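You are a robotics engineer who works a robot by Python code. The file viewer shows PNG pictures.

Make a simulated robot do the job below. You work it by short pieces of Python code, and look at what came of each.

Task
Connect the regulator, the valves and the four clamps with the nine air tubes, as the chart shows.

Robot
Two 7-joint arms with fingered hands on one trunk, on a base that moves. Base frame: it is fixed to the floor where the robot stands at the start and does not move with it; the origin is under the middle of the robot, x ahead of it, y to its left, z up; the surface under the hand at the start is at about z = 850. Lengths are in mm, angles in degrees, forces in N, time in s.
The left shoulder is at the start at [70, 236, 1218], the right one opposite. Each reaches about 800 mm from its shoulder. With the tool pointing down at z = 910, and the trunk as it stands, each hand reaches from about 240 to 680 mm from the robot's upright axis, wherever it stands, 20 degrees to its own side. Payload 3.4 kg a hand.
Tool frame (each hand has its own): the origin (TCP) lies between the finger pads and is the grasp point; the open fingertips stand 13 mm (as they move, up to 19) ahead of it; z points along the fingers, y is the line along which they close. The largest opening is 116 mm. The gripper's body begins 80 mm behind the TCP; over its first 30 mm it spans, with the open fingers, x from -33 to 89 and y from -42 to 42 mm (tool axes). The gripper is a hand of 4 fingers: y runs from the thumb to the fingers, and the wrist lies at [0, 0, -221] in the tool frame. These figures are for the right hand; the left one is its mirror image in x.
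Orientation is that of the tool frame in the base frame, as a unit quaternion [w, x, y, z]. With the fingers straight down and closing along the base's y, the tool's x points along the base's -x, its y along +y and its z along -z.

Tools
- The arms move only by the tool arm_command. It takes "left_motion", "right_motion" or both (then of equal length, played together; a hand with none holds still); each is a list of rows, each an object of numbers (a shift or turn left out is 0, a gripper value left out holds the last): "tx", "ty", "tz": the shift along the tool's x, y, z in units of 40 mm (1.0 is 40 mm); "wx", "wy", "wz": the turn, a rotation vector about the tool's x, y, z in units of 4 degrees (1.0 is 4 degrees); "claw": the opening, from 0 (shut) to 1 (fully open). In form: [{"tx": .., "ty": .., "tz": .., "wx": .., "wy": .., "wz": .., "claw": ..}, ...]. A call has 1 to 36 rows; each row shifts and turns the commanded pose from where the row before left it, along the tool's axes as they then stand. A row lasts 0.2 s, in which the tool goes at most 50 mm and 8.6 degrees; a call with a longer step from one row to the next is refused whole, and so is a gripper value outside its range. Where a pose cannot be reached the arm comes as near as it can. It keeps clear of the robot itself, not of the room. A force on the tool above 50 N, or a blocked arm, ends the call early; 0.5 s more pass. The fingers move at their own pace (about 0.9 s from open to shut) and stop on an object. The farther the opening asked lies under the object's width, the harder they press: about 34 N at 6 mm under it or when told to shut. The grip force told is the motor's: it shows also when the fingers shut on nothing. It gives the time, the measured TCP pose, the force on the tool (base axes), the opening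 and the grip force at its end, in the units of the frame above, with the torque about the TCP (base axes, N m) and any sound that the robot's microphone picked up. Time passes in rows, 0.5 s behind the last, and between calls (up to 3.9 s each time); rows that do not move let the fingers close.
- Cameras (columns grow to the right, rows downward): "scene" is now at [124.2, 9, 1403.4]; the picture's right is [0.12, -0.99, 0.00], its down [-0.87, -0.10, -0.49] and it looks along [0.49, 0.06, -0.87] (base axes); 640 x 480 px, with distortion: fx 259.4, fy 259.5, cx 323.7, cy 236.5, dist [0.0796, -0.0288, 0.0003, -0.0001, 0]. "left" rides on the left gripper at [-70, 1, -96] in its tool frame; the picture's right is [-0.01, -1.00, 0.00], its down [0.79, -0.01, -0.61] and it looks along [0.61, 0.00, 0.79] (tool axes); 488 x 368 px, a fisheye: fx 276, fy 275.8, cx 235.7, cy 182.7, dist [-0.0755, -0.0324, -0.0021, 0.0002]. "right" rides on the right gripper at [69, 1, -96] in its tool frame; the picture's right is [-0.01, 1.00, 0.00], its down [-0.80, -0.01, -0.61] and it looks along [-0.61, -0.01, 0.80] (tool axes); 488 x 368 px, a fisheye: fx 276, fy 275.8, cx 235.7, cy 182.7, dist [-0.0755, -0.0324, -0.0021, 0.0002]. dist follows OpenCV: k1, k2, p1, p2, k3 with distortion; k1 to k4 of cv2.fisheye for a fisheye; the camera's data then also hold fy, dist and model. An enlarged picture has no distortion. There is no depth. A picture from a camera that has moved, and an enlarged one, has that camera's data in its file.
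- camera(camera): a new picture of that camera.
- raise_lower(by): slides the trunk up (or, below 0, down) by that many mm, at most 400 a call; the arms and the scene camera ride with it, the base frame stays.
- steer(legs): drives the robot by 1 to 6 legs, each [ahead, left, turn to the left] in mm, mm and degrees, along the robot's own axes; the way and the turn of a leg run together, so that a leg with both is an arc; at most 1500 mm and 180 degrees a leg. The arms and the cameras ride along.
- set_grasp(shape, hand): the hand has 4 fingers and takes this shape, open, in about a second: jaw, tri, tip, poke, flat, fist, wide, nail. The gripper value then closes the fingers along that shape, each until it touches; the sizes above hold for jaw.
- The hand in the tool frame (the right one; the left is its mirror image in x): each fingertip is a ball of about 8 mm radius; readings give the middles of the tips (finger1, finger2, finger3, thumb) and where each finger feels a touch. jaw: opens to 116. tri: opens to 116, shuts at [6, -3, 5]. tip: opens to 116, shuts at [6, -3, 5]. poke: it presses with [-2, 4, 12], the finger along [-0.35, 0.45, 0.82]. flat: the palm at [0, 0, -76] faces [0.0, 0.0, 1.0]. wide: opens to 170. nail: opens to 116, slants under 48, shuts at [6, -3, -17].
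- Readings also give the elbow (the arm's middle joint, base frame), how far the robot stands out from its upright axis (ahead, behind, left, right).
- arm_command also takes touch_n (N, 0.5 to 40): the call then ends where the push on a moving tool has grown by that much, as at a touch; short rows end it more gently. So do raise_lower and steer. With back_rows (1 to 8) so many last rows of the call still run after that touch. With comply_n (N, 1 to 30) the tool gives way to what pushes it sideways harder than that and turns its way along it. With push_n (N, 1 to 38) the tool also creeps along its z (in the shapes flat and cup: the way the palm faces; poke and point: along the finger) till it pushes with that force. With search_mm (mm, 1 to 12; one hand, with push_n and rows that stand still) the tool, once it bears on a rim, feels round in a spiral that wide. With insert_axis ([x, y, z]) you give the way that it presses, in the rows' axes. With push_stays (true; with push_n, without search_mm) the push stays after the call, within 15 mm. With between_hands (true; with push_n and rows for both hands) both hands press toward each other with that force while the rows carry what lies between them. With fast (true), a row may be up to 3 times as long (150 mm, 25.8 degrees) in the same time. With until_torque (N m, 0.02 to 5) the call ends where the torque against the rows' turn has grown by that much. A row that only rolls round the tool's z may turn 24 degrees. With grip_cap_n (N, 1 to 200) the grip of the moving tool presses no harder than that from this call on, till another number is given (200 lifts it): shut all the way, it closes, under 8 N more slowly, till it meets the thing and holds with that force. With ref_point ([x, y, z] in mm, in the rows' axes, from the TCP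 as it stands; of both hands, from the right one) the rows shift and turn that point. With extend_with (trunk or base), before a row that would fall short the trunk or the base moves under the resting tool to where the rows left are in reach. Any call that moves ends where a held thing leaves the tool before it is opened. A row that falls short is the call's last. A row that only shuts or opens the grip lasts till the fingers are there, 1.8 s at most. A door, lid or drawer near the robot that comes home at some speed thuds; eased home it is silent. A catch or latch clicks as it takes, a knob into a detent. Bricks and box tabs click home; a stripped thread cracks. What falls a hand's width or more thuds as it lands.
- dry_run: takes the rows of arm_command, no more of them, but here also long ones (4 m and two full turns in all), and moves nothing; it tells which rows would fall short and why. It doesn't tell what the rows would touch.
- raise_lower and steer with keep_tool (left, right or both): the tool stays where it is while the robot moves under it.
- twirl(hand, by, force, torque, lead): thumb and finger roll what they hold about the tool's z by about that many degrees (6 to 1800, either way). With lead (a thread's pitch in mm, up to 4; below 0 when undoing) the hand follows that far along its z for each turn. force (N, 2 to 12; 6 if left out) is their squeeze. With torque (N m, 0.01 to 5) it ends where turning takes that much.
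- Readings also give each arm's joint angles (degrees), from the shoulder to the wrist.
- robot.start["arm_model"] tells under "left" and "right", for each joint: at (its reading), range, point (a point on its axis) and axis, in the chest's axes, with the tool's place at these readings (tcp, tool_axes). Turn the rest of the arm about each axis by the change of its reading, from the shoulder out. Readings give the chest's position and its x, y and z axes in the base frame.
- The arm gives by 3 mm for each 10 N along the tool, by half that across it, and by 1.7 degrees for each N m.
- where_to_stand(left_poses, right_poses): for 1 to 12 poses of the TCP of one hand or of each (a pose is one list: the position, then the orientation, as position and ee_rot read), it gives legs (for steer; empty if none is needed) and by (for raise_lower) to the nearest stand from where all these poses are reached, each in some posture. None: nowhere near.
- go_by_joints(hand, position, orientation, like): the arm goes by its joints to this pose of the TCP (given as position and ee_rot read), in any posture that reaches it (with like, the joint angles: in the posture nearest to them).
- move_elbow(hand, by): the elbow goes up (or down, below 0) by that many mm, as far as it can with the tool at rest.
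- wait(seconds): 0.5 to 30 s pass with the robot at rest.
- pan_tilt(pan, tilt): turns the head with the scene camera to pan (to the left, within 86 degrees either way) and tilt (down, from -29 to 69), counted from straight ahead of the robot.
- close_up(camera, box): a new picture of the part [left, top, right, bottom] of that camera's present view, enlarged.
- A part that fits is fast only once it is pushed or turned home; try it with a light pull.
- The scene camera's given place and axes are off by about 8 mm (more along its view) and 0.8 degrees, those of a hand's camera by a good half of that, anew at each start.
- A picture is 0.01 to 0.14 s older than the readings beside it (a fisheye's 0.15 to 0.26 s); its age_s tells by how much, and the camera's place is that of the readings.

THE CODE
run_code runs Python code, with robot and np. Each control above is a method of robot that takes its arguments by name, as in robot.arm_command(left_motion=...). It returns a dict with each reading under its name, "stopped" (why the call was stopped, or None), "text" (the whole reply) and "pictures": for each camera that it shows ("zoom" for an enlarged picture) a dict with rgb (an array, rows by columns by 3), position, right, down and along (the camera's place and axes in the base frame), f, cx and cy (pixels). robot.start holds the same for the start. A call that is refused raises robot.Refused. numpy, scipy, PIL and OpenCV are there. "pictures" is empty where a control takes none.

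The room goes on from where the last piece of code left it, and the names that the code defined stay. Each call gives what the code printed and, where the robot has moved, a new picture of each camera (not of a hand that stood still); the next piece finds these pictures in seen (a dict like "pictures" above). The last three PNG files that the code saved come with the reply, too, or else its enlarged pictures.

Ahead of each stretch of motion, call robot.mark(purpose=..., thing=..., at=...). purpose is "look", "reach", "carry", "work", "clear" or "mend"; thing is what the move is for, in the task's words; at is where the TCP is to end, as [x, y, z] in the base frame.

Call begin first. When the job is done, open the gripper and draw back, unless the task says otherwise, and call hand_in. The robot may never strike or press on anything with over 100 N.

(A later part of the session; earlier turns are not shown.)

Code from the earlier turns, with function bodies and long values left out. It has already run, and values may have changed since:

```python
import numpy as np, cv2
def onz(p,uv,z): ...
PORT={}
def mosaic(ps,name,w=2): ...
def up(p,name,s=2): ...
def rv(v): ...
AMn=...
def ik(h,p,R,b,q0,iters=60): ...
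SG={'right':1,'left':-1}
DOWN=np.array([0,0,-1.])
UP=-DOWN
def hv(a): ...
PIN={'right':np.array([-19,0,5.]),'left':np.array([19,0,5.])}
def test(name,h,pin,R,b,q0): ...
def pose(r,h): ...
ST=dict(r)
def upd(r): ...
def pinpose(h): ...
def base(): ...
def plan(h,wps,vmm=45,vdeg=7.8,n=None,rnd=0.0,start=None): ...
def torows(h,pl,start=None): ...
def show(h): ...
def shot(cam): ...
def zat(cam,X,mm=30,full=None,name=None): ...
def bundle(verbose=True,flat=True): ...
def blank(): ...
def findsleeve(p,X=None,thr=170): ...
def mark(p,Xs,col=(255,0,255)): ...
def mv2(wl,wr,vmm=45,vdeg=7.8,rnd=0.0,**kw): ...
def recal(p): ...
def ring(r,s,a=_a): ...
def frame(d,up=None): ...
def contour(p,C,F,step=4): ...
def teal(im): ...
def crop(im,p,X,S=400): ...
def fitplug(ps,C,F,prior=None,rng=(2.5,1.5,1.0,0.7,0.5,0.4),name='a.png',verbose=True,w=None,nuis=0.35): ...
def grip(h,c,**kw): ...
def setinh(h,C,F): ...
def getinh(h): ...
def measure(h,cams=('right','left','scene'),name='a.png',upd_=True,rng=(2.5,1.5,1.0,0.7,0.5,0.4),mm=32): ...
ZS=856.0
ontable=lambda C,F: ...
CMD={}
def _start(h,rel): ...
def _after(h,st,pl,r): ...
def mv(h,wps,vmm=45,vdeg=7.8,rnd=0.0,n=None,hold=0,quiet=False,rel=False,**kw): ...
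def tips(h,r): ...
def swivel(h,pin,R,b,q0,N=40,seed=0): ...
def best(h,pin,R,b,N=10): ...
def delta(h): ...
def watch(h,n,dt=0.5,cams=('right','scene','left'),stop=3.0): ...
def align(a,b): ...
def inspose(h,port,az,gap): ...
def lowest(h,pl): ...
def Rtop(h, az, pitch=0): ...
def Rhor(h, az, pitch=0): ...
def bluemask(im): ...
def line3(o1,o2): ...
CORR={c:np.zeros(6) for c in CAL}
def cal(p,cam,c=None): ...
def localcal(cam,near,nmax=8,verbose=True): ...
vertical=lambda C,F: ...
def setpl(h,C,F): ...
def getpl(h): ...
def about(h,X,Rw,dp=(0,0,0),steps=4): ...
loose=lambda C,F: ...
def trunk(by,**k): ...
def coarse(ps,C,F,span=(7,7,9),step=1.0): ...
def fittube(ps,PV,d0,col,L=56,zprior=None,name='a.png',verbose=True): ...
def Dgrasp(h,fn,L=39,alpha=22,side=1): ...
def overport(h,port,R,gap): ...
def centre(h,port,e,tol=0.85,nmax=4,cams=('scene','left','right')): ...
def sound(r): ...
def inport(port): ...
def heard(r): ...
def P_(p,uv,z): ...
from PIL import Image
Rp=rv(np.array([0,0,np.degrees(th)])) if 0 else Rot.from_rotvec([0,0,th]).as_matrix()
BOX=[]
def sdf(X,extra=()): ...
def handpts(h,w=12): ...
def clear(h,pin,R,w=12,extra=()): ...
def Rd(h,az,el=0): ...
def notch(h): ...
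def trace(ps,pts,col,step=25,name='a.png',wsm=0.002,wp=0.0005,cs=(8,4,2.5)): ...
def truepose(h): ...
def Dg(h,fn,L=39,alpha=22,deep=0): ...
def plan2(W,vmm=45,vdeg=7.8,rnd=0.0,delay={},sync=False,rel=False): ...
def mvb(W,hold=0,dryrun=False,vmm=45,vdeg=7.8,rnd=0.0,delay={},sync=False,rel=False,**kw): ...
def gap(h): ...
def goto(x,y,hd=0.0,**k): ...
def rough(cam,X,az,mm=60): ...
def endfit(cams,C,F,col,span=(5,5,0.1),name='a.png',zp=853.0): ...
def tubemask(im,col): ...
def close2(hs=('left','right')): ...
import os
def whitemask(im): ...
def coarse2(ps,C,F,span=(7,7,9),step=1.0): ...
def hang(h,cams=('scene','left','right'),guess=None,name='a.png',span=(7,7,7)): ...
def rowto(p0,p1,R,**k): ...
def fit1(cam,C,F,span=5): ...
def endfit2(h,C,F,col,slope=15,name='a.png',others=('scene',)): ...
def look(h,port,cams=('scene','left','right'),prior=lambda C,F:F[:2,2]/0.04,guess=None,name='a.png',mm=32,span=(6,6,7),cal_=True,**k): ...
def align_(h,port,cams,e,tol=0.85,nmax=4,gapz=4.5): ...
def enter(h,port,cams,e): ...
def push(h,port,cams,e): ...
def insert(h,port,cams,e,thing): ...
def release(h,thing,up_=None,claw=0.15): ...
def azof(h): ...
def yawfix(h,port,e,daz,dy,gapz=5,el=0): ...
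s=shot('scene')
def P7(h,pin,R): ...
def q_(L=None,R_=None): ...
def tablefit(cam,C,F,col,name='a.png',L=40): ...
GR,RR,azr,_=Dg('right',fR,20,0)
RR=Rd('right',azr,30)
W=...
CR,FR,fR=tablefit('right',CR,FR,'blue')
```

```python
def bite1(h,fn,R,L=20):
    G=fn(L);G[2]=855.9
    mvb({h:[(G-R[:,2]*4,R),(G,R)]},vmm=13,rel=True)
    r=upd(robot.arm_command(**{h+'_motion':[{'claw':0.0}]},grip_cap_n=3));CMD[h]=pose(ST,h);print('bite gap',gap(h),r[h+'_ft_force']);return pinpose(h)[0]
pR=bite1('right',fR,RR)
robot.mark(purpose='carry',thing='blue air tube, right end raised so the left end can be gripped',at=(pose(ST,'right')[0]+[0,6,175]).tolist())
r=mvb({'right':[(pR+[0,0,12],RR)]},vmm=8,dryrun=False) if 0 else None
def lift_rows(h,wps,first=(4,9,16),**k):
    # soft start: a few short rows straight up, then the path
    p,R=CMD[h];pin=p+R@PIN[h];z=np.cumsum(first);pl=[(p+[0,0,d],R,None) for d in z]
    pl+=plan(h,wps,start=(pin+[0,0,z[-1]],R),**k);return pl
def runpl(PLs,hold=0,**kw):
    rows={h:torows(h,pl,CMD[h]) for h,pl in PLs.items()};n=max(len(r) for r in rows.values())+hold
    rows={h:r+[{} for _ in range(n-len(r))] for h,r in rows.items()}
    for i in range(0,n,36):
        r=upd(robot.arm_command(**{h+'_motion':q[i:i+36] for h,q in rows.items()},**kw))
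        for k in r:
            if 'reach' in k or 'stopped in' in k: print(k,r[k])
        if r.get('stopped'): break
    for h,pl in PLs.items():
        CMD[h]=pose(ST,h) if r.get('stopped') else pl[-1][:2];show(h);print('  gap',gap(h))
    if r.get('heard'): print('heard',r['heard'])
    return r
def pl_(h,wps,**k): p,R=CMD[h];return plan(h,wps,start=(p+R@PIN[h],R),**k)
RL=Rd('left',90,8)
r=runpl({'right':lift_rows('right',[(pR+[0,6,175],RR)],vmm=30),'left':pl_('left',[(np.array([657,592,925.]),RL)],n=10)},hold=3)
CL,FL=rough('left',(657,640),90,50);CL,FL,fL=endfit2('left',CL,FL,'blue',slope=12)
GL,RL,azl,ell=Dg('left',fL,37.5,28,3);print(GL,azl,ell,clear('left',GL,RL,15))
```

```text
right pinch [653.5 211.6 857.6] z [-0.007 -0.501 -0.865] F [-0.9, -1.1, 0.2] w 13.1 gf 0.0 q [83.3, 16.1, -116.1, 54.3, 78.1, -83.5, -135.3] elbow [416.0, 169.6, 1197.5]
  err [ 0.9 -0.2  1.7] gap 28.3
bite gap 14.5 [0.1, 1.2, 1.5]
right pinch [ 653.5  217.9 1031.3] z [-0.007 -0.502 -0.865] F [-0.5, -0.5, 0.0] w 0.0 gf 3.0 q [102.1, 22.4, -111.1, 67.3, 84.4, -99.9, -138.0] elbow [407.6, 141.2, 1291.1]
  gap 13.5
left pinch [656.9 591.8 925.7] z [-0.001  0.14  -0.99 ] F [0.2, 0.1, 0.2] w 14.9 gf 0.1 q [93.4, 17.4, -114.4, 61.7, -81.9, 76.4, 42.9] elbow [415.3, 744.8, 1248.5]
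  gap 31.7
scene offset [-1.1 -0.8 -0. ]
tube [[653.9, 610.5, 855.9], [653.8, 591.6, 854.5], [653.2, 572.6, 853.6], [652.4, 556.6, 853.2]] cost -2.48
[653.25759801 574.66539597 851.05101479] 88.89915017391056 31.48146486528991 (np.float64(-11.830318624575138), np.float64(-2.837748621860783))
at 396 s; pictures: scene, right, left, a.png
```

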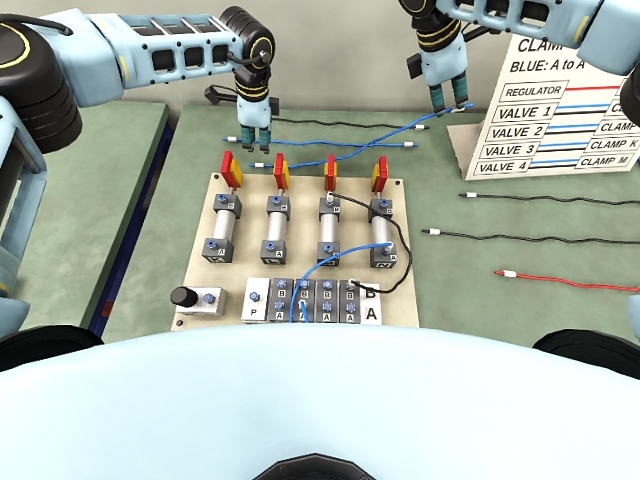

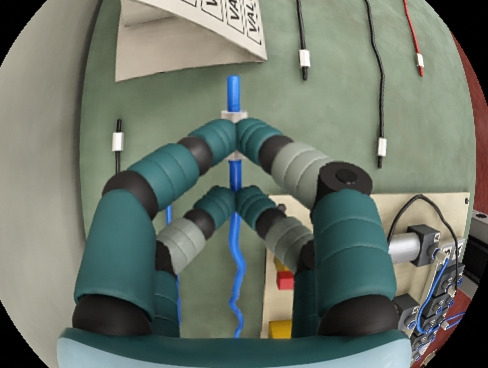

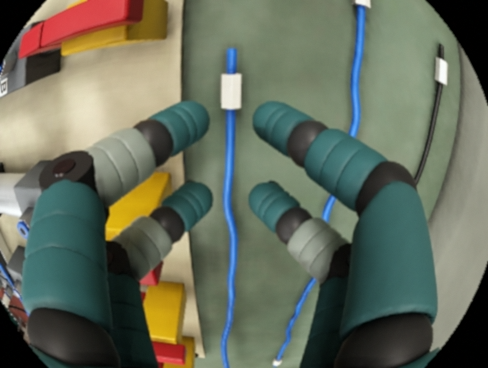

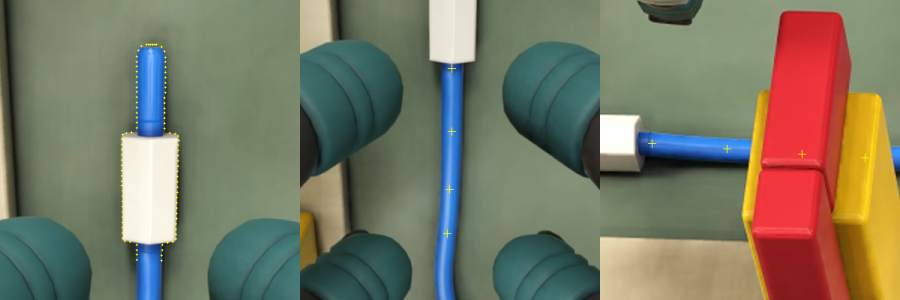

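```python
pR,RR=pinpose('right')
ps=[zat('scene',pR+[0,-20,5],50),zat('right',pR+[0,-25,5],45),zat('left',pR+[0,-10,0],70)]
mosaic([cv2.resize(q['rgb'],(int(q['rgb'].shape[1]*440/q['rgb'].shape[0]),440)) for q in ps if q is not None],'a.png',3);print(ST['right_fingertips'],ST.get('right_touch'),r.get('right_touch'))
```

```text
[[18.5, 6.4, 5.9], [-19.7, 7.5, 6.8], [-18.8, -5.9, 5.8], [17.7, -4.9, 6.5]] [None, [-23.2, 10.2, 15.2], [-23.0, -11.6, 15.6], None] None
at 396 s; pictures: a.png
```

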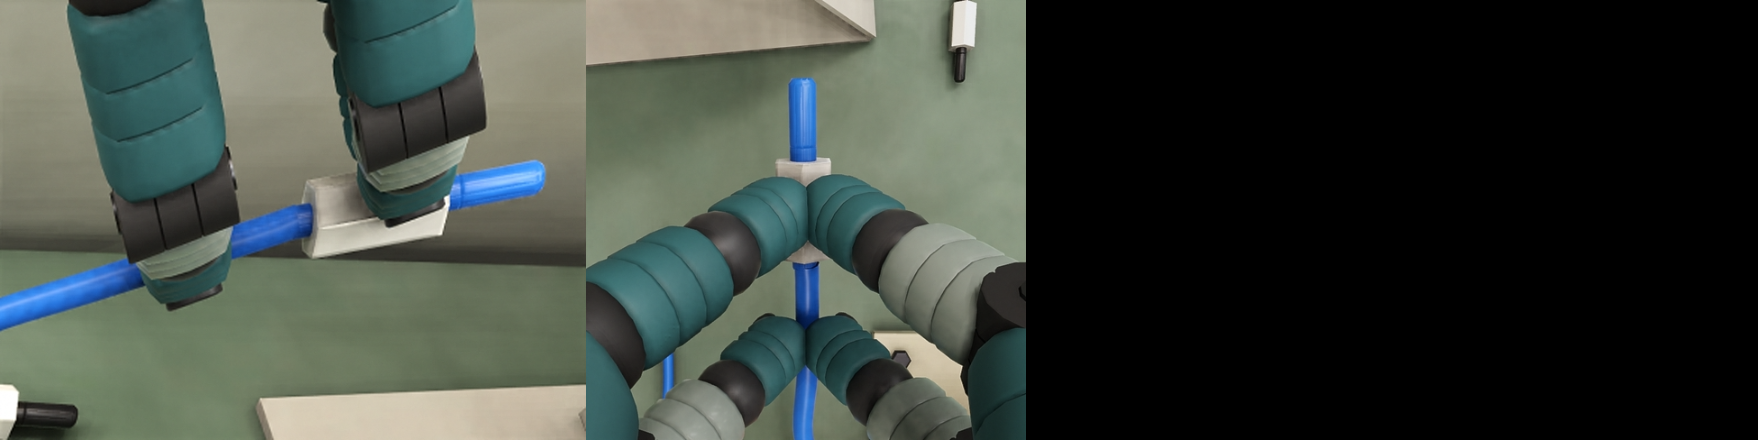

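```python
p0,R0=pose(ST,'right');C=p0+R0@[14,0,18];F=frame(R0@[1,0,0.25])
ps=[zat('scene',C,36),zat('right',C,36)];C,F=coarse2(ps,C,F,(5,5,6));C,F=fitplug(ps,C,F,prior=None,nuis=0.5,name='a.png')
print('centre in hand',(R0.T@(C-p0)).round(1),'dir',(R0.T@F[:,2]).round(2),'pivot',(R0.T@(C-14*F[:,2]-p0)).round(1))
```

```text
plug [ 653.87  185.2  1038.48] d [ 0.006 -0.967  0.253] az -89.6 pts [197, 93] inl 0.93 nuis [[1.3, -0.2], [-0.0, 1.2]]
centre in hand [12.9 -0.6 19.2] dir [ 0.96 -0.01  0.27] pivot [-0.6 -0.4 15.5]
at 396 s; pictures: a.png
```

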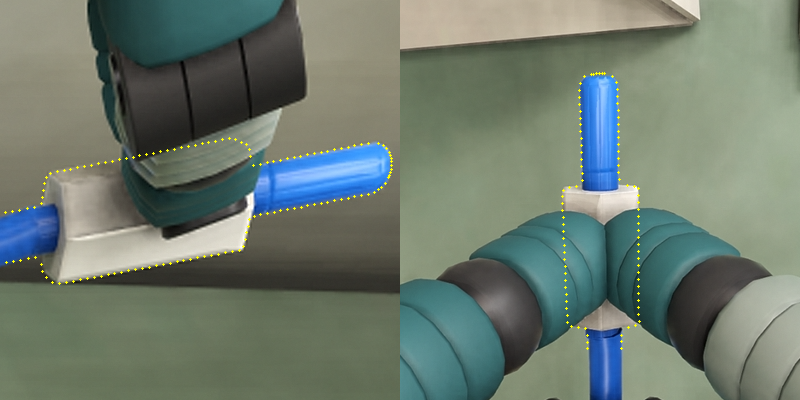

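```python
RR=Rd('right',-90,42);GRh=np.array([655,165,1135.]);RL=Rd('left',90,5)
test('L','left',np.array([653,485,866.]),RL,base(),ST['left_joint angles']);test('R','right',GRh,RR,base(),ST['right_joint angles'])
pL,_=pinpose('left')
r=runpl({'right':pl_('right',[(GRh,RR)],vmm=22),'left':pl_('left',[(pL+[12,-10,8],RL),(np.array([672,540,940.]),RL),(np.array([658,492,932.]),RL)],vmm=22,rnd=0.4)},hold=3)
CL,FL=rough('left',(654,535),90,50);CL,FL,fL=endfit2('left',CL,FL,'blue',slope=12)
GL,RL,azl,ell=Dg('left',fL,37.5,28,3);print(GL,azl,ell,clear('left',GL,RL,15))
```

```text
L              e=0.001 [  82   -4 -113   37  -81   73   41] elbow [ 411.  646. 1195.] wrist [ 649.  482. 1097.]
R              e=0.000 [ 112   22 -114   65   81 -110 -147] elbow [ 394.  140. 1332.] wrist [ 651.  304. 1319.]
right pinch [ 655.7  165.  1132.8] z [-0.002 -0.673 -0.74 ] F [0.3, 0.7, 0.4] w 0.0 gf 2.8 q [112.7, 21.8, -115.1, 65.0, 81.3, -110.2, -147.2] elbow [392.3, 139.0, 1333.3]
  gap 13.5
left pinch [656.1 491.8 930.8] z [-0.     0.088 -0.996] F [0.5, -0.1, -0.3] w 14.9 gf 0.2 q [90.8, 2.7, -110.7, 49.1, -79.2, 78.6, 45.1] elbow [419.4, 671.4, 1237.5]
  gap 31.7
scene offset [-0.9 -1.5  0. ]
tube [[658.3, 496.3, 856.9], [657.9, 477.7, 860.7], [657.2, 459.1, 864.6], [656.4, 443.5, 868.0]] cost -4.75
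[657.25446922 460.44673329 861.63416393] 88.38690718743018 16.323881397960157 (np.float64(-5.343537941209611), np.float64(8.172916822601906))
at 399 s; pictures: scene, right, left, a.png
```

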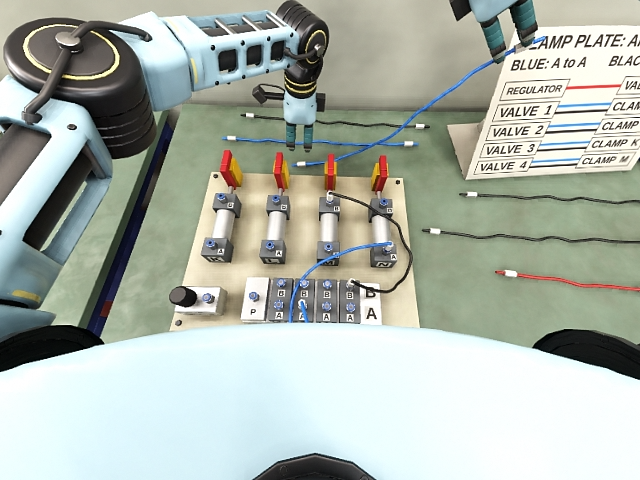

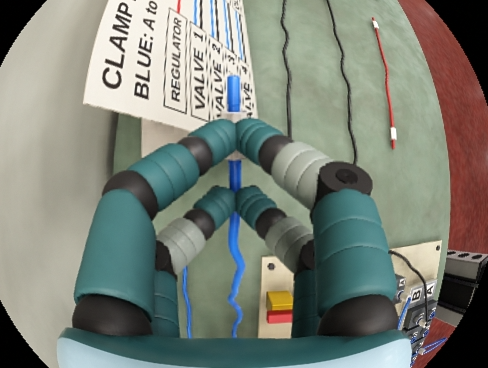

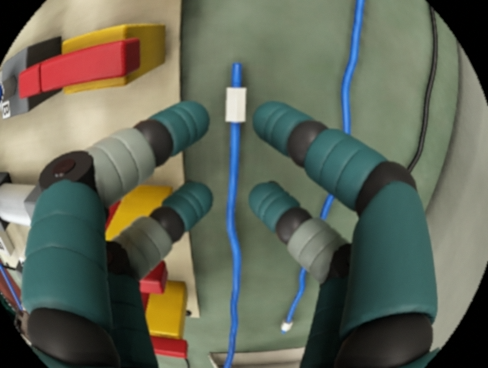

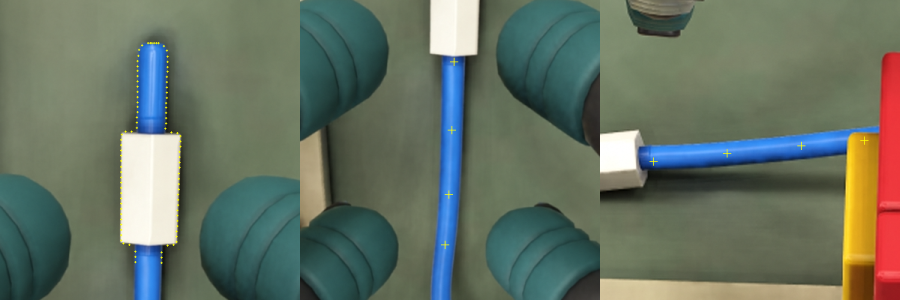

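```python
out=[]
for al_ in (20,24):
  for roll in (-12,-8,-4,0,4,8,12):
    for da in (-15,-8,0,8,15):
        G,R,a_,e_=Dg('left',fL,37.5,al_,3);R=Rd('left',a_+da,e_)@rv([np.radians(roll),0,0]);c=clear('left',G,R,15)
        q,err,_=ik('left',G-R@PIN['left'],R,base(),ST['left_joint angles']);out.append((round(float(c[0]),1),al_,roll,da,round(err,3),round(q[3])))
out.sort(key=lambda r:-r[0]);print([o for o in out if o[4]<0.004][:14])
```

```text
[(4.3, 20, 0, -15, np.float64(0.003), 11), (-1.9, 20, 4, -15, np.float64(0.0), 37), (-2.3, 20, 4, -8, np.float64(0.0), 35), (-4.0, 24, 4, -8, np.float64(0.001), 30), (-5.3, 20, 4, 15, np.float64(0.002), 26), (-5.3, 24, 4, -15, np.float64(0.0), 34), (-5.7, 20, 4, 0, np.float64(0.0), 32), (-7.0, 20, 8, -15, np.float64(0.002), 48), (-7.2, 20, 4, 8, np.float64(0.001), 29), (-7.6, 24, 8, 15, np.float64(0.0), 27), (-8.1, 24, 4, 0, np.float64(0.001), 23), (-8.3, 20, 8, 15, np.float64(0.0), 38), (-8.8, 20, 8, 0, np.float64(0.0), 44), (-8.9, 20, 8, -8, np.float64(0.0), 46)]
at 399 s; pictures: none, as the robot has not moved
```

```python
b=(*base()[:3],base()[3]-80);out=[]
for al_ in (20,24):
  for roll in (-12,-8,-4,0):
    for da in (-15,-8,0):
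        G,R,a_,e_=Dg('left',fL,37.5,al_,3);R=Rd('left',a_+da,e_)@rv([np.radians(roll),0,0]);c=clear('left',G,R,15)
        q,err,_=ik('left',G-R@PIN['left'],R,b,ST['left_joint angles']);out.append((round(float(c[0]),1),al_,roll,da,round(float(err),3),round(q[3])))
out.sort(key=lambda r:-r[0]);print(out)
test('R','right',GRh,RR,b,ST['right_joint angles'])
localcal('left',PORT['LB'],3);q=zat('left',(590,556,920),60)
from itertools import product
up({**q,'rgb':mark(q,[BOX[5][0]+Rp@(np.array(s_)*BOX[5][1]) for s_ in product((-1,1),(-1,1),(-1,1))])},'a.png',1);CORR['left']=np.zeros(6)
```

```text
[(8.1, 20, -12, -15, 0.152, 9), (6.4, 20, -8, -15, 0.09, 8), (6.2, 20, -12, -8, 0.154, 9), (5.6, 20, -12, 0, 0.153, 9), (5.5, 20, -4, -15, 0.005, 11), (5.4, 24, -12, -15, 0.161, 9), (5.4, 24, -12, 0, 0.178, 9), (4.5, 24, -12, -8, 0.17, 9), (4.3, 20, 0, -15, 0.001, 37), (3.4, 20, -8, -8, 0.093, 9), (3.4, 24, -8, -15, 0.099, 9), (2.4, 24, -4, -15, 0.1, 14), (2.0, 20, -8, 0, 0.094, 9), (1.6, 24, -8, 0, 0.119, 9), (1.5, 20, -4, -8, 0.009, 11), (1.3, 24, -8, -8, 0.109, 9), (1.0, 24, 0, -15, 0.001, 35), (0.5, 20, 0, -8, 0.001, 36), (-1.1, 24, -4, -8, 0.206, 17), (-1.3, 20, -4, 0, 0.013, 13), (-2.0, 24, -4, 0, 0.057, 4), (-2.4, 24, 0, -8, 0.0, 31), (-4.1, 20, 0, 0, 0.0, 34), (-5.3, 24, 0, 0, 0.001, 25)]
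R              e=0.000 [ 121   17 -119   56   87 -113 -157] elbow [ 383.  162. 1289.] wrist [ 651.  303. 1319.]
left no collars
at 399 s; pictures: a.png
```

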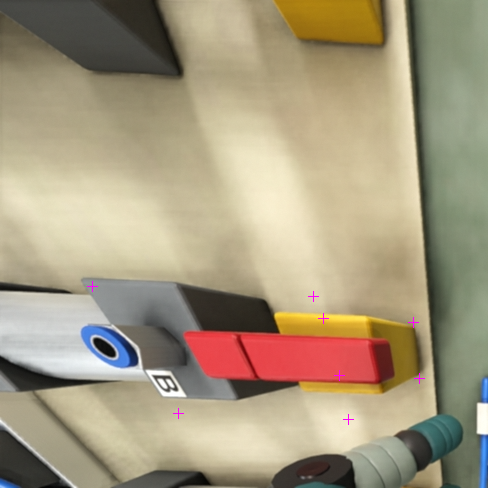

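```python
G,R,a_,e_=Dg('left',fL,37.5,21,3);RL=Rd('left',a_-12,e_);GL=G
robot.mark(purpose='reach',thing='blue air tube, left end',at=(GL-RL@PIN['left']).tolist())
r=upd(robot.raise_lower(by=-42,keep_tool='right'))
for hh in CMD: CMD[hh]=pose(ST,hh)
r=mvb({'left':[(GL+[0,3,14],RL),(GL,RL)]},vmm=16,rel=True,rnd=0.3);print(r.get('left_touch'))
close2(('left',));print(gap('right'),pinpose('right')[0])
```

```text
left pinch [657.9 461.7 861.8] z [ 0.042  0.157 -0.987] F [-0.1, 0.1, 0.7] w 14.9 gf 0.1 q [85.9, -10.3, -114.1, 32.5, -80.7, 78.5, 29.3] elbow [411.9, 617.5, 1170.8]
  err [0.7 1.6 0.3] gap 31.7
None
left gap 18.7 [[-19.1, 7.9, 6.6], [18.1, 9.8, 6.9], [19.3, -8.9, 6.8], [-19.1, -3.7, 5.9]] [0.1, 0.0, -0.1]
13.5 [ 655.53640274  164.70311621 1132.85916446]
at 404 s; pictures: scene, left
```

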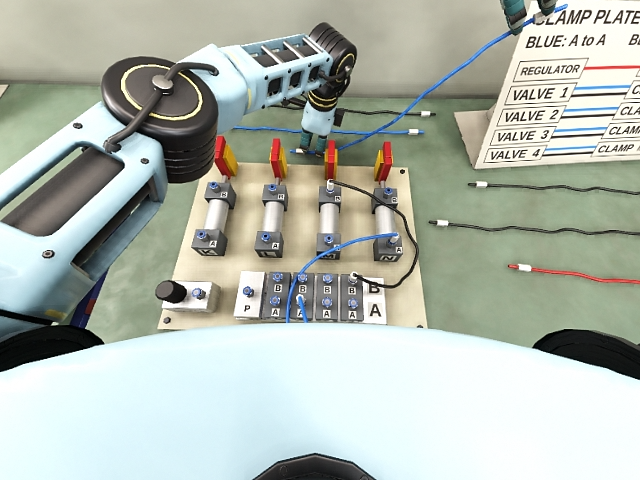

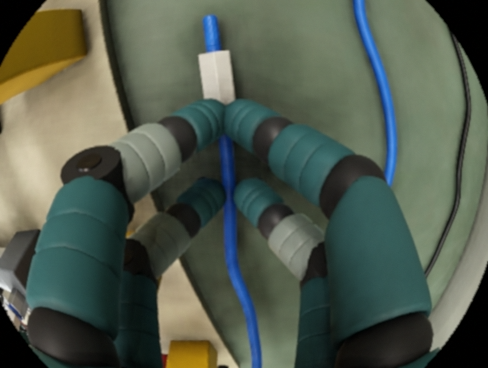

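```python
pL,RL=pinpose('left');RR=Rd('right',-90,27);GRd=np.array([655,200,859.])
robot.mark(purpose='carry',thing='blue air tube, right plug laid down for a deeper grip',at=(GRd-RR@PIN['right']).tolist())
r=mvb({'left':[(pL+[2,6,30],RL),(np.array([660,478,970.]),RL),(np.array([655,515,1070.]),Rd('left',88,25)),(np.array([652,488,1152.]),Rd('left',90,32))],
       'right':[(np.array([655,175,1080.]),Rd('right',-90,38)),(np.array([655,185,930.]),RR),(GRd,RR)]},vmm=30,rnd=0.5,sync=True)
r=upd(robot.arm_command(right_motion=[{'claw':0.13},{}]))
CR,FR=rough('right',(655,166),-90,50);CR,FR,fR=endfit2('right',CR,FR,'blue',slope=14)
GR,RR2,azr,elr=Dg('right',fR,37,26,3);print(GR,azr,elr,clear('right',GR,RR2,15))
```

```text
left hand out of reach, approached as far as the arm can row 10 (row 10: the arm would meet the robot's body; short by 11.0 mm and 1.0 degrees)
left pinch [ 654.5  506.2 1093.7] z [ 0.012  0.447 -0.894] F [0.9, -0.2, -0.1] w 0.0 gf 12.1 q [106.4, -21.2, -117.7, 13.9, -77.9, 110.1, 25.7] elbow [386.6, 568.5, 1256.8]
  err [  3.   19.9 -59.5] gap 16.9
right pinch [654.6 190.  908.3] z [ 0.001 -0.456 -0.89 ] F [0.4, 0.0, -0.6] w 0.0 gf 2.6 q [96.8, 26.0, -116.1, 67.8, 83.7, -88.7, -138.4] elbow [404.1, 119.9, 1217.1]
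  err [ -0.3 -10.   49.4] gap 13.5
scene offset [-0.3  1.   0. ]
tube [[659.9, 159.8, 857.7], [657.7, 178.1, 862.3], [655.9, 196.5, 866.5], [654.7, 212.2, 869.7]] cost -5.72
[656.06011878 194.90079789 863.39865013] -83.7425077876007 12.555612820182388 (np.float64(36.027784062927466), np.float64(10.002991989769612))
at 411 s; pictures: scene, right, left, a.png
```

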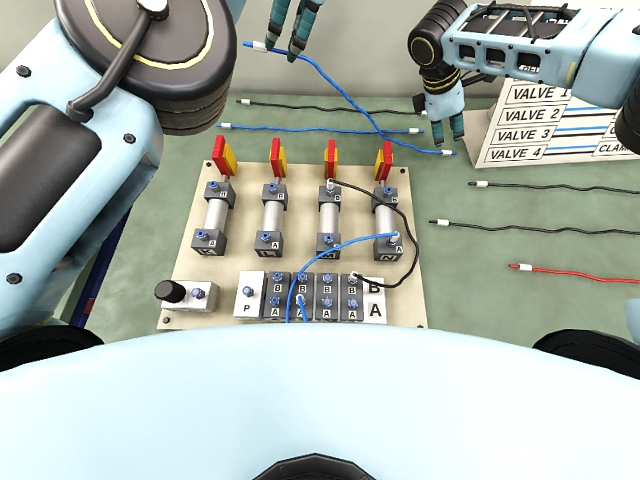

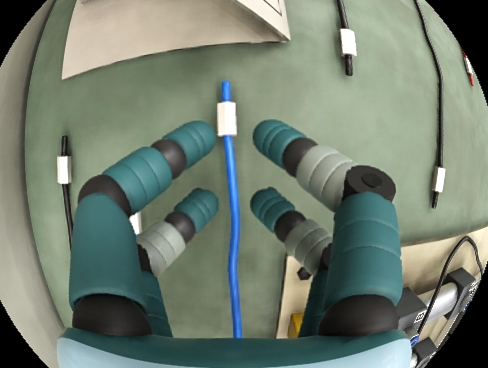

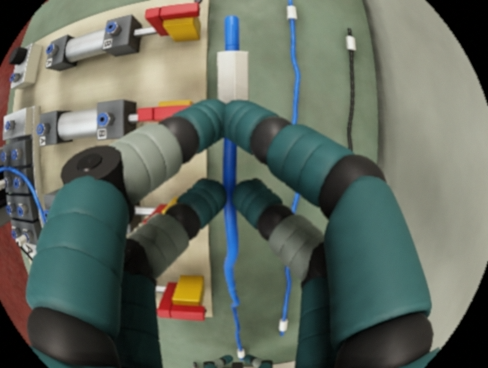

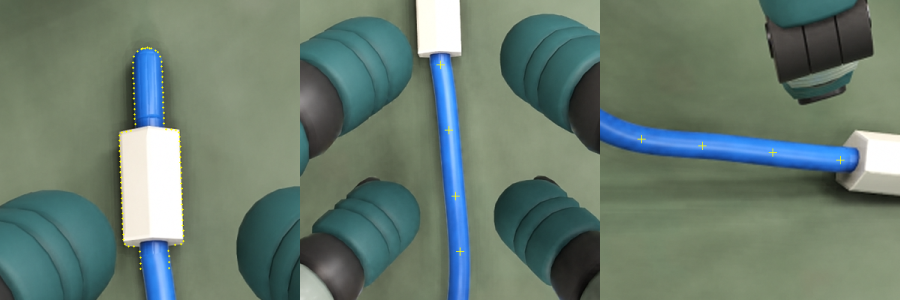

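```python
for hh in CMD: CMD[hh]=pose(ST,hh)
ps=[zat('scene',CR+[0,5,0],36),zat('right',CR+[0,5,0],36)]
C,F=fitplug(ps,CR,FR,prior=None,nuis=1.5,name='a.png');print('right plug slope deg',np.degrees(np.arcsin(F[2,2])).round(1))
p0,R0=pose(ST,'left');C=p0+R0@[-31,0,18];F=frame(R0@[-1,0,0.25])
ps=[zat('scene',C,36),zat('left',C,36)];C,F=coarse2(ps,C,F,(5,5,6));C,F=fitplug(ps,C,F,prior=None,nuis=0.5,name='b.png')
print('centre in hand',(R0.T@(C-p0)).round(1),'dir',(R0.T@F[:,2]).round(2),'pivot',(R0.T@(C-14*F[:,2]-p0)).round(1),ST['left_fingertips'])
up(zat('scene',C+[0,-40,-10],80),'c.png',1)
```

```text
plug [660.63 145.38 856.18] d [ 0.03  -0.987 -0.158] az -88.2 pts [154, 172] inl 0.99 nuis [[0.3, 0.2], [0.2, 0.4]]
right plug slope deg -9.1
plug [ 656.77  555.99 1099.36] d [0.015 0.986 0.169] az 89.1 pts [208, 125] inl 0.95 nuis [[-1.0, -1.0], [-0.5, 0.8]]
centre in hand [-28.2  -0.6  26.2] dir [-0.96  0.02  0.29] pivot [-14.8  -0.9  22.1] [[-19.1, 8.1, 5.7], [19.1, 9.0, 6.4], [19.2, -7.9, 7.2], [-19.1, -2.2, 6.1]]
at 417 s; pictures: a.png, b.png, c.png
```

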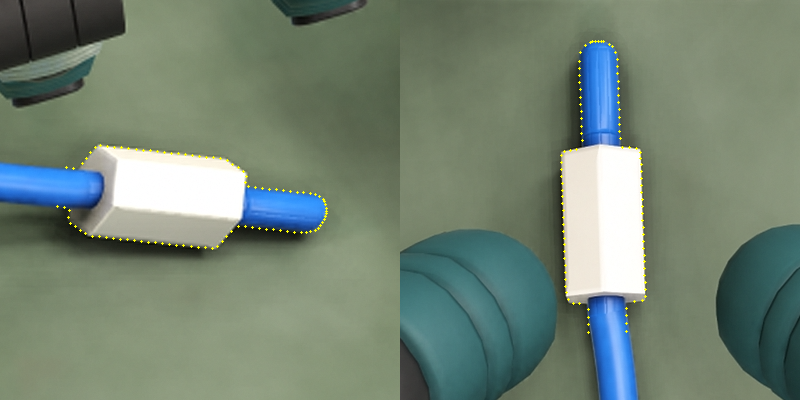

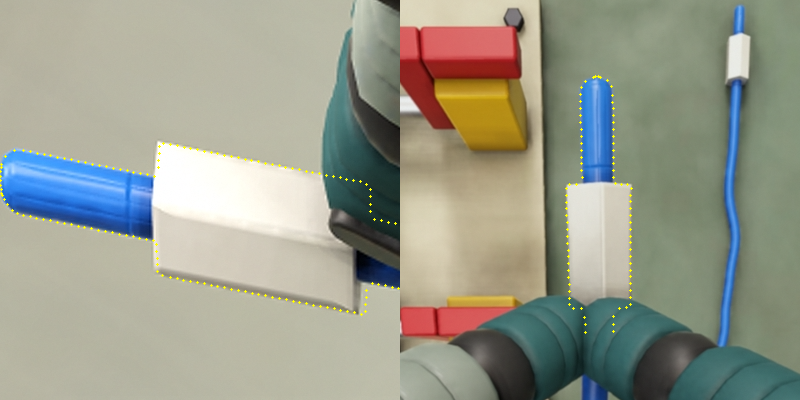

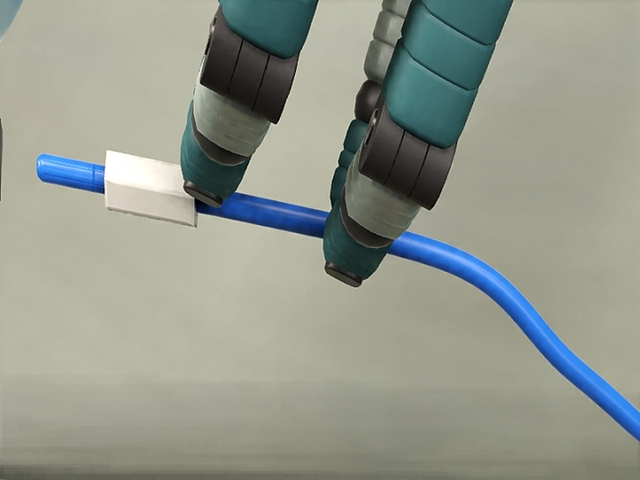

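```python
_mvb=mvb
class Short(Exception): pass
def mvb(W,**k):
    r=_mvb(W,**k)
    if r is not None and (r.get('stopped') or any('reach' in q for q in r)):
        for hh in CMD: CMD[hh]=pose(ST,hh)
        raise Short(str(r.get('stopped')))
    return r
CR,FR,fR=endfit2('right',CR,FR,'blue',slope=10)
GR,RR,azr,elr=Dg('right',fR,41,26,3);print(GR,azr,elr)
robot.mark(purpose='reach',thing='blue air tube, right end',at=(GR-RR@PIN['right']).tolist())
r=mvb({'right':[(GR-RR[:,2]*18,RR),(GR,RR)]},vmm=18,rel=True,rnd=0.3)
close2(('right',))
pR,_=pinpose('right');r=mvb({'right':[(pR+[0,0,30],RR)]},vmm=12,rel=True,hold=2)
up(zat('scene',pR+[0,-25,15],70),'a.png',1)
```

```text
scene offset [-0.3  0.9  0. ]
tube [[660.0, 159.6, 857.9], [657.9, 177.9, 862.4], [656.3, 196.4, 866.5], [655.2, 212.1, 869.6]] cost -5.71
[656.13383359 198.66207527 864.19278257] -84.3123459366446 12.966856366954453
right pinch [656.7 197.5 863.8] z [ 0.02  -0.22  -0.975] F [0.9, 0.1, 0.6] w 14.9 gf 0.1 q [90.7, 32.0, -112.1, 67.0, 87.6, -76.3, -148.7] elbow [391.0, 96.5, 1190.7]
  err [ 0.5 -1.2 -0.4] gap 31.8
right gap 19.7 [[18.8, 7.2, 7.4], [-18.9, 9.8, 6.0], [-18.4, -9.9, 6.6], [18.5, -4.7, 5.4]] [0.2, -1.1, -0.4]
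right pinch [657.7 197.4 893.4] z [ 0.025 -0.218 -0.976] F [-0.1, -0.7, 0.5] w 0.0 gf 11.7 q [93.5, 33.3, -110.7, 69.2, 88.1, -79.7, -148.8] elbow [389.1, 88.7, 1203.9]
  err [ 1.1 -0.2 -0.6] gap 18.0
at 425 s; pictures: scene, right, a.png
```

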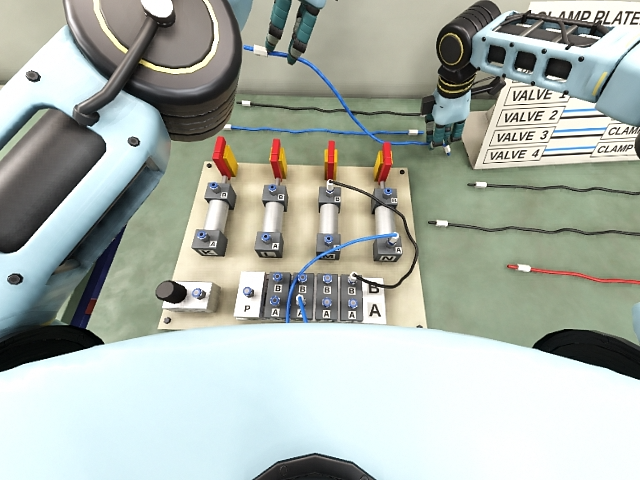

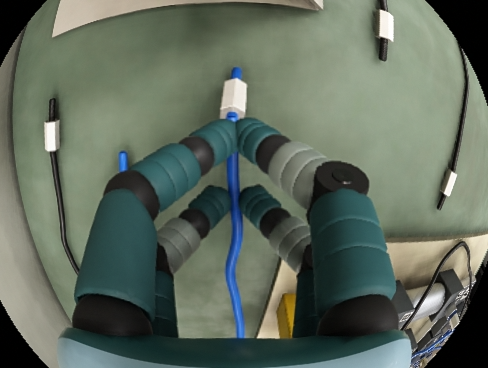

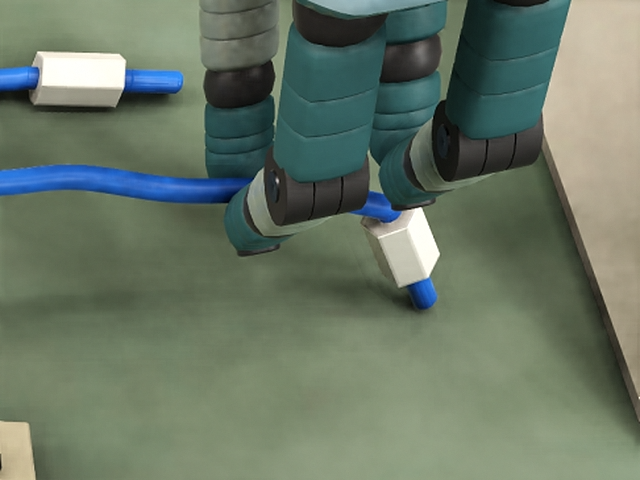

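```python
for hh in CMD: CMD[hh]=pose(ST,hh)
RL=Rd('left',90,12);GLd=np.array([659,597,863.5]);print(clear('left',GLd,RL,15))
robot.mark(purpose='mend',thing='blue air tube, left end gripped farther back',at=(GLd-RL@PIN['left']).tolist())
W={'left':[(np.array([658,585,1000.]),Rd('left',90,16)),(GLd+[0,0,50],RL),(GLd,RL)],'right':[(np.array([655,215,970.]),Rd('right',-88,18)),(np.array([652,300,1115.]),Rd('right',-90,25))]}
_mvb(W,vmm=32,rnd=0.5,sync=True,dryrun=True)
```

```text
(np.float64(6.336614827545041), np.float64(10.112590402935211))
11 rows
every row is in reach
left fingertips at the last pose, as now bent (base frame): [[652.0, 636.0, 873.0], [650.0, 599.0, 865.0], [667.0, 599.0, 864.0], [662.0, 636.0, 873.0]]
right fingertips at the last pose, as now bent (base frame): [[645.0, 268.0, 1133.0], [642.0, 303.0, 1116.0], [660.0, 303.0, 1116.0], [655.0, 270.0, 1133.0]]
at 425 s; pictures: scene
```

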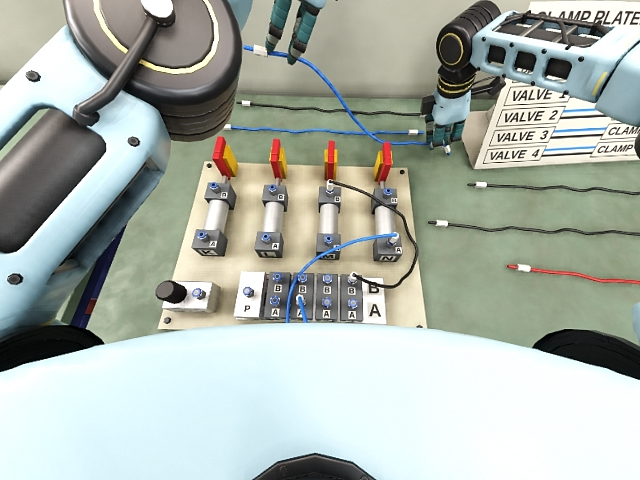

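```python
GLd=GLd+[0,6,0];W['left']=[(np.array([658,588,1000.]),Rd('left',90,16)),(GLd+[0,0,50],RL),(GLd,RL)];W['right'][-1]=(np.array([652,308,1115.]),Rd('right',-90,25))
r=mvb(W,vmm=32,rnd=0.5,sync=True)
r=upd(robot.arm_command(left_motion=[{'claw':0.12},{}]))
CL,FL=rough('left',(659,653),90,45);CL,FL,fL=endfit2('left',CL,FL,'blue',slope=10)
GL,RL2,azl,ell=Dg('left',fL,41,24,3);print(GL,azl,ell,clear('left',GL,RL,15),pinpose('left')[0])
```

```text
left pinch [657.6 606.2 862.7] z [ 0.005  0.204 -0.979] F [0.5, -2.2, 2.9] w 0.0 gf 12.6 q [92.1, 15.7, -116.5, 59.3, -83.9, 76.5, 42.7] elbow [414.5, 739.9, 1193.5]
  err [-1.4  3.3 -0.9] gap 18.2
right pinch [ 653.5  313.2 1113.7] z [-0.003 -0.428 -0.904] F [-0.2, 2.8, -0.2] w 0.0 gf 11.8 q [112.3, 6.6, -106.1, 49.9, 95.1, -110.7, -143.2] elbow [407.2, 214.8, 1294.7]
  err [ 1.5  5.3 -1.2] gap 18.0
scene offset [-2.7  1.5  0. ]
tube [[654.4, 637.7, 856.2], [654.5, 620.5, 864.4], [654.4, 602.7, 871.0], [653.9, 587.3, 875.3]] cost -2.9
[654.29659984 599.96673012 868.87188404] 89.8358764813267 1.5593417513087395 (np.float64(6.67679336134314), np.float64(15.484474444652733)) [659.93631117 606.75267893 861.29071526]
at 434 s; pictures: scene, right, left, a.png
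```

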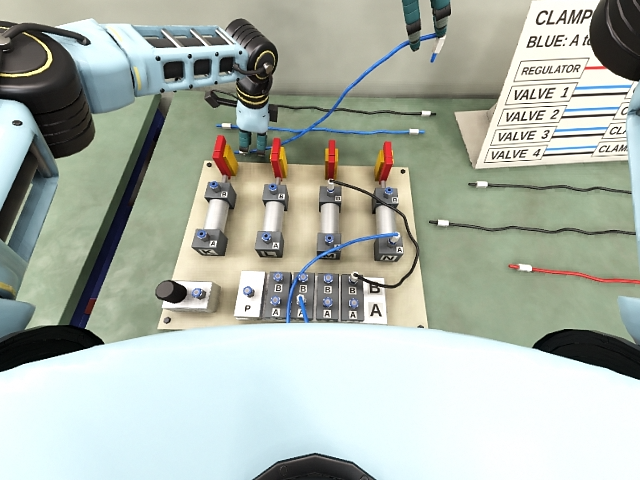

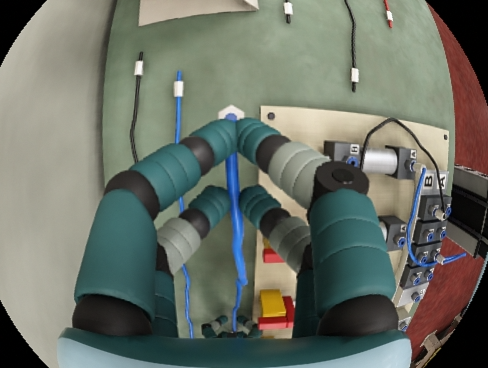

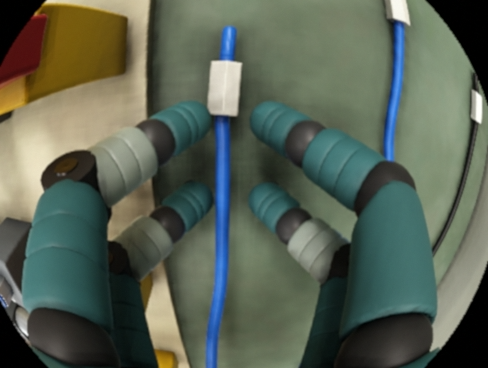

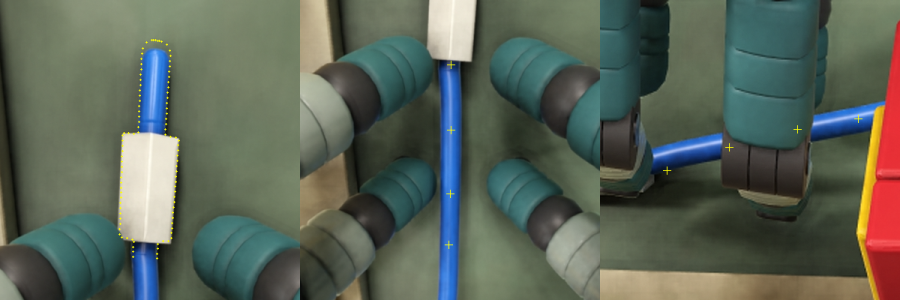

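```python
def tipdown(C,F):
    lo=min((C+F[:,2]*25.5)[2]-3.6*np.hypot(*F[:2,2]),(C+F[:,2]*11)[2]-6.7*np.hypot(*F[:2,2]),(C-F[:,2]*11)[2]-6.7*np.hypot(*F[:2,2]));return np.array([(lo-849.2)/0.15])
def fit1t(cam,C,F,tilts=(0,10,18)):
    ps=[zat(cam,C+F[:,2]*8,34)];best=None;az=np.degrees(np.arctan2(F[1,2],F[0,2]))
    for t in tilts:
        F1=frame(hv(az)*np.cos(np.radians(t))+DOWN*np.sin(np.radians(t)));C1=C.copy();C1[2]-=tipdown(C1,F1)[0]*0.15
        C1,F1=coarse2(ps,C1,F1,(5,7,0.1));C1,F1=fitplug(ps,C1,F1,prior=tipdown,nuis=0.1,name='t.png',rng=(2.5,1.5,1,0.7,0.5,0.4),verbose=False)
        k=contour(ps[0],C1,F1,4);gx,gy,tt,pxmm,wm=ps[0]['G'];U=np.clip(k[:,3].round().astype(int),0,gx.shape[1]-1);V=np.clip(k[:,4].round().astype(int),0,gx.shape[0]-1)
        s=np.minimum(np.linalg.norm(gx[V,U]*k[:,5,None]+gy[V,U]*k[:,6,None],axis=-1),1.6)[tt[V,U]==0].mean();print(' tilt',t,'->',np.degrees(np.arcsin(-F1[2,2])).round(1),(C1-14*F1[:,2]).round(1),round(float(s),3))
        if best is None or s>best[0]: best=(s,C1,F1,np.array(Image.open('t.png')))
    Image.fromarray(best[3]).save('t.png');return best[1],best[2]
def endfit3(h,C,F,col,slope=15,name='a.png',others=('scene',),tilts=(0,10,18),off=None):
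    C,F=fit1t(h,C,F,tilts);i1=np.array(Image.open('t.png'));PV=C-14*F[:,2];d=-F[:,2]*[1,1,0];d/=np.linalg.norm(d);d0=d*np.cos(np.radians(slope))+UP*np.sin(np.radians(slope));ps=[zat(h,PV+d0*25,48)]
    for c in others:
        if off is None:
            q=[zat(c,C+F[:,2]*8,34)];C2=coarse(q,C,F,(5,5,0.1));o=C-C2
        else: o=np.array(off)
        q=zat(c,PV+d0*25,48);q['position']=q['position']+o;ps.append(q);print(c,'offset',np.round(o,1))
    fn=fittube(ps,PV,d0,col,name='t.png');i2=np.array(Image.open('t.png'));os.remove('t.png')
    H=max(i1.shape[0],i2.shape[0]);im=np.hstack([np.pad(i,((0,H-i.shape[0]),(0,0),(0,0))) for i in(i1,i2)]);Image.fromarray(cv2.resize(im,None,fx=0.75,fy=0.75,interpolation=cv2.INTER_AREA)).save(name)
    return C,F,fn
CL,FL,fL=endfit3('left',CL,FL,'blue',off=(-1,-1,0))
GL,RL2,azl,ell=Dg('left',fL,41,24,3);print(GL,azl,ell,clear('left',GL,RL2,15),pinpose('left')[0])
```

```text
tilt 0 -> 11.1 [653.6 637.3 860.6] 1.594
 tilt 10 -> 12.6 [654.2 637.4 861.4] 1.6
 tilt 18 -> 12.7 [654.2 637.4 861.5] 1.6
scene offset [-1 -1  0]
tube [[654.3, 637.4, 861.6], [654.5, 619.3, 867.4], [654.3, 601.1, 872.6], [653.9, 585.6, 876.7]] cost -3.31
[654.23097853 598.54292978 870.45181118] 89.84327430787579 7.278877859250596 (np.float64(10.529285023284714), np.float64(17.11957605563805)) [659.93631117 606.75267893 861.29071526]
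at 438 s; pictures: a.png
```

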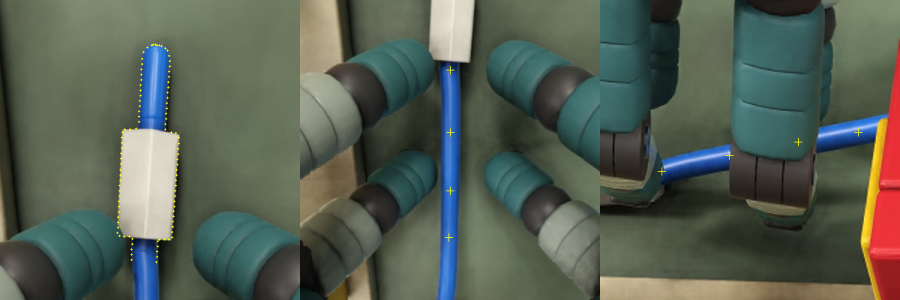

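```python
r=mvb({'left':[(GL,RL)]},vmm=14,rel=True)
close2(('left',))
robot.mark(purpose='carry',thing='blue air tube to clamp M port A and valve 4 port A',at=(PORT['MA']+[8,-17,75]).tolist())
pL,_=pinpose('left');pR,RR=pinpose('right');CMD['left']=pose(ST,'left')
r=mvb({'left':[(pL+[2,0,30],RL),(np.array([655,590,1020.]),Rd('left',90,10))],'right':[(np.array([630,300,1110.]),Rd('right',-100,15))]},vmm=26,rnd=0.3,sync=True,hold=2)
up(zat('scene',pinpose('left')[0]+[0,20,-15],70),'a.png',1)
```

```text
left pinch [653.1 597.2 870.9] z [-0.002  0.208 -0.978] F [-0.1, -0.3, -1.0] w 13.6 gf 0.1 q [92.9, 15.2, -116.1, 60.1, -83.4, 77.9, 43.7] elbow [418.4, 738.8, 1200.1]
  err [-1.  -1.4  0.5] gap 30.2
left gap 17.4 [[-19.1, 7.0, 7.6], [18.7, 7.6, 7.5], [18.8, -9.8, 7.3], [-19.1, -5.4, 7.6]] [-0.1, -0.4, 0.0]
left pinch [ 655.9  589.9 1019.5] z [ 0.002  0.183 -0.983] F [0.4, 0.5, -0.5] w 0.0 gf 12.0 q [105.9, 17.9, -109.1, 63.6, -78.1, 91.3, 42.5] elbow [403.8, 750.2, 1272.8]
  err [ 0.8 -0.2 -0.4] gap 17.4
right pinch [ 630.   302.8 1111. ] z [-0.042 -0.261 -0.964] F [0.8, -0.5, -0.2] w 0.0 gf 11.7 q [111.8, 19.5, -101.2, 64.6, 100.4, -107.7, -127.6] elbow [397.8, 153.6, 1300.4]
  err [-0.   2.9  1.1] gap 18.0
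at 445 s; pictures: scene, right, left, a.png
```

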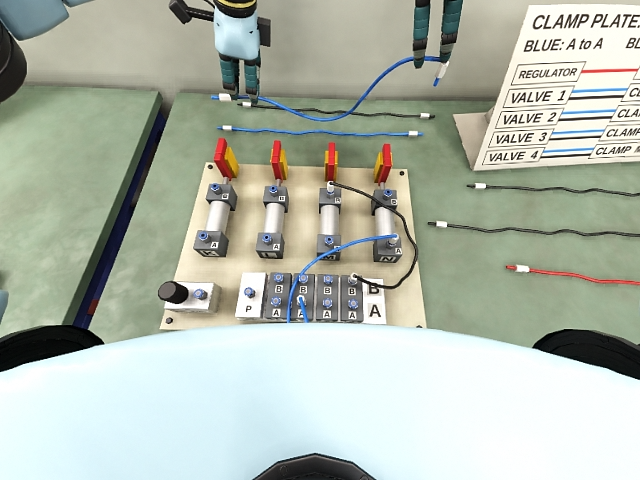

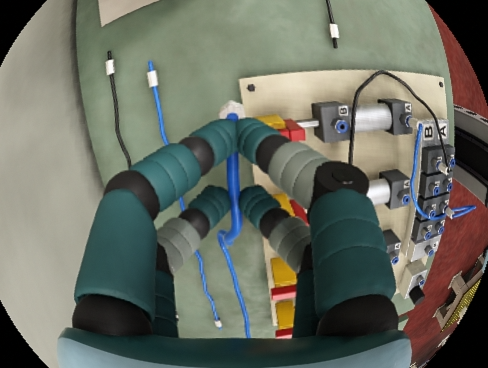

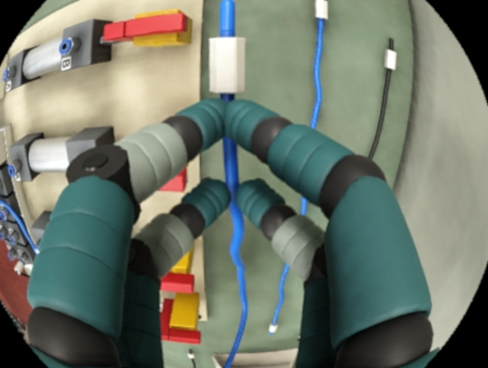

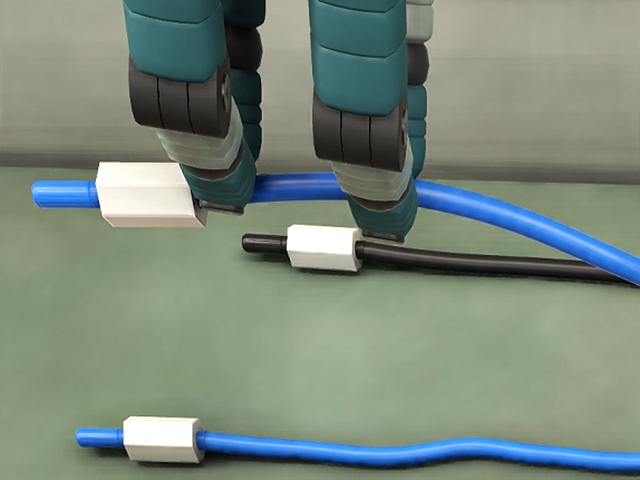

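```python
INH={}
def setin(h,C,F):
    p,R=pose(ST,h);INH[h]=(R.T@(C-p),R.T@F)
def getin(h):
    p,R=pose(ST,h);return p+R@INH[h][0],R@INH[h][1]
def stiff(h,cams,span=(5,5,6),name='a.png',prior=None,nuis=0.5,mm=36):
    C,F=getin(h);ps=[q for q in (zat(c,C+F[:,2]*8,mm) for c in cams) if q is not None];C,F=coarse2(ps,C,F,span);C,F=fitplug(ps,C,F,prior=prior,nuis=nuis,name=name,rng=(3,2,1.5,1,0.7,0.5,0.4));setin(h,C,F)
    d=INH[h][1][:,2];print('pivot in hand',(INH[h][0]-14*d).round(1),'alpha',np.degrees(np.arctan2(d[2],d[0]*SG[h])).round(1),'side',np.degrees(np.arcsin(d[1])).round(1));return C,F
INH['left']=(np.array([-35.,0,20]),frame(np.array([-1,0,0.25])));C,F=stiff('left',('scene','left'))
b=(-60,470,0,1200.)
for az in (80,100,120):
    q=ST['left_joint angles']
    for el in (0,-20,-40,-60,-70):
        R=Rd('left',az,el);qq,err,P=ik('left',PORT['MA']+[0,0,95]-R@PIN['left'],R,b,q);q=qq
        if el<=-40: print(az,el,round(err,3),q.round().astype(int),P[3].round())
```

```text
plug [ 652.18  644.15 1017.79] d [-0.005  1.    -0.013] az 90.3 pts [197, 166] inl 0.98 nuis [[-0.8, -1.0], [-0.6, 0.2]]
pivot in hand [-20.3   3.5  17.8] alpha 11.3 side 0.0
80 -40 0.0 [ 89  37 -91  98 -63  59  42] [ 242.  849. 1195.]
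80 -60 0.0 [ 73  43 -83  96 -49  52  23] [ 219.  870. 1142.]
80 -70 0.0 [ 65  43 -78  94 -41  52  12] [ 209.  871. 1114.]
100 -40 0.0 [ 95  43 -97 113 -79  46  75] [ 226.  872. 1215.]
100 -60 0.0 [ 79  52 -92 115 -70  28  54] [ 195.  903. 1164.]
100 -70 0.0 [ 66  53 -84 114 -57  23  34] [ 178.  908. 1127.]
120 -40 0.0 [ 105   42 -107  123 -104   41  120] [ 224.  867. 1250.]
120 -60 0.0 [  89   52 -105  130 -141   25  138] [ 197.  904. 1191.]
120 -70 0.001 [  71   55  -94  129 -162   19  145] [ 176.  915. 1141.]
at 447 s; pictures: a.png
```

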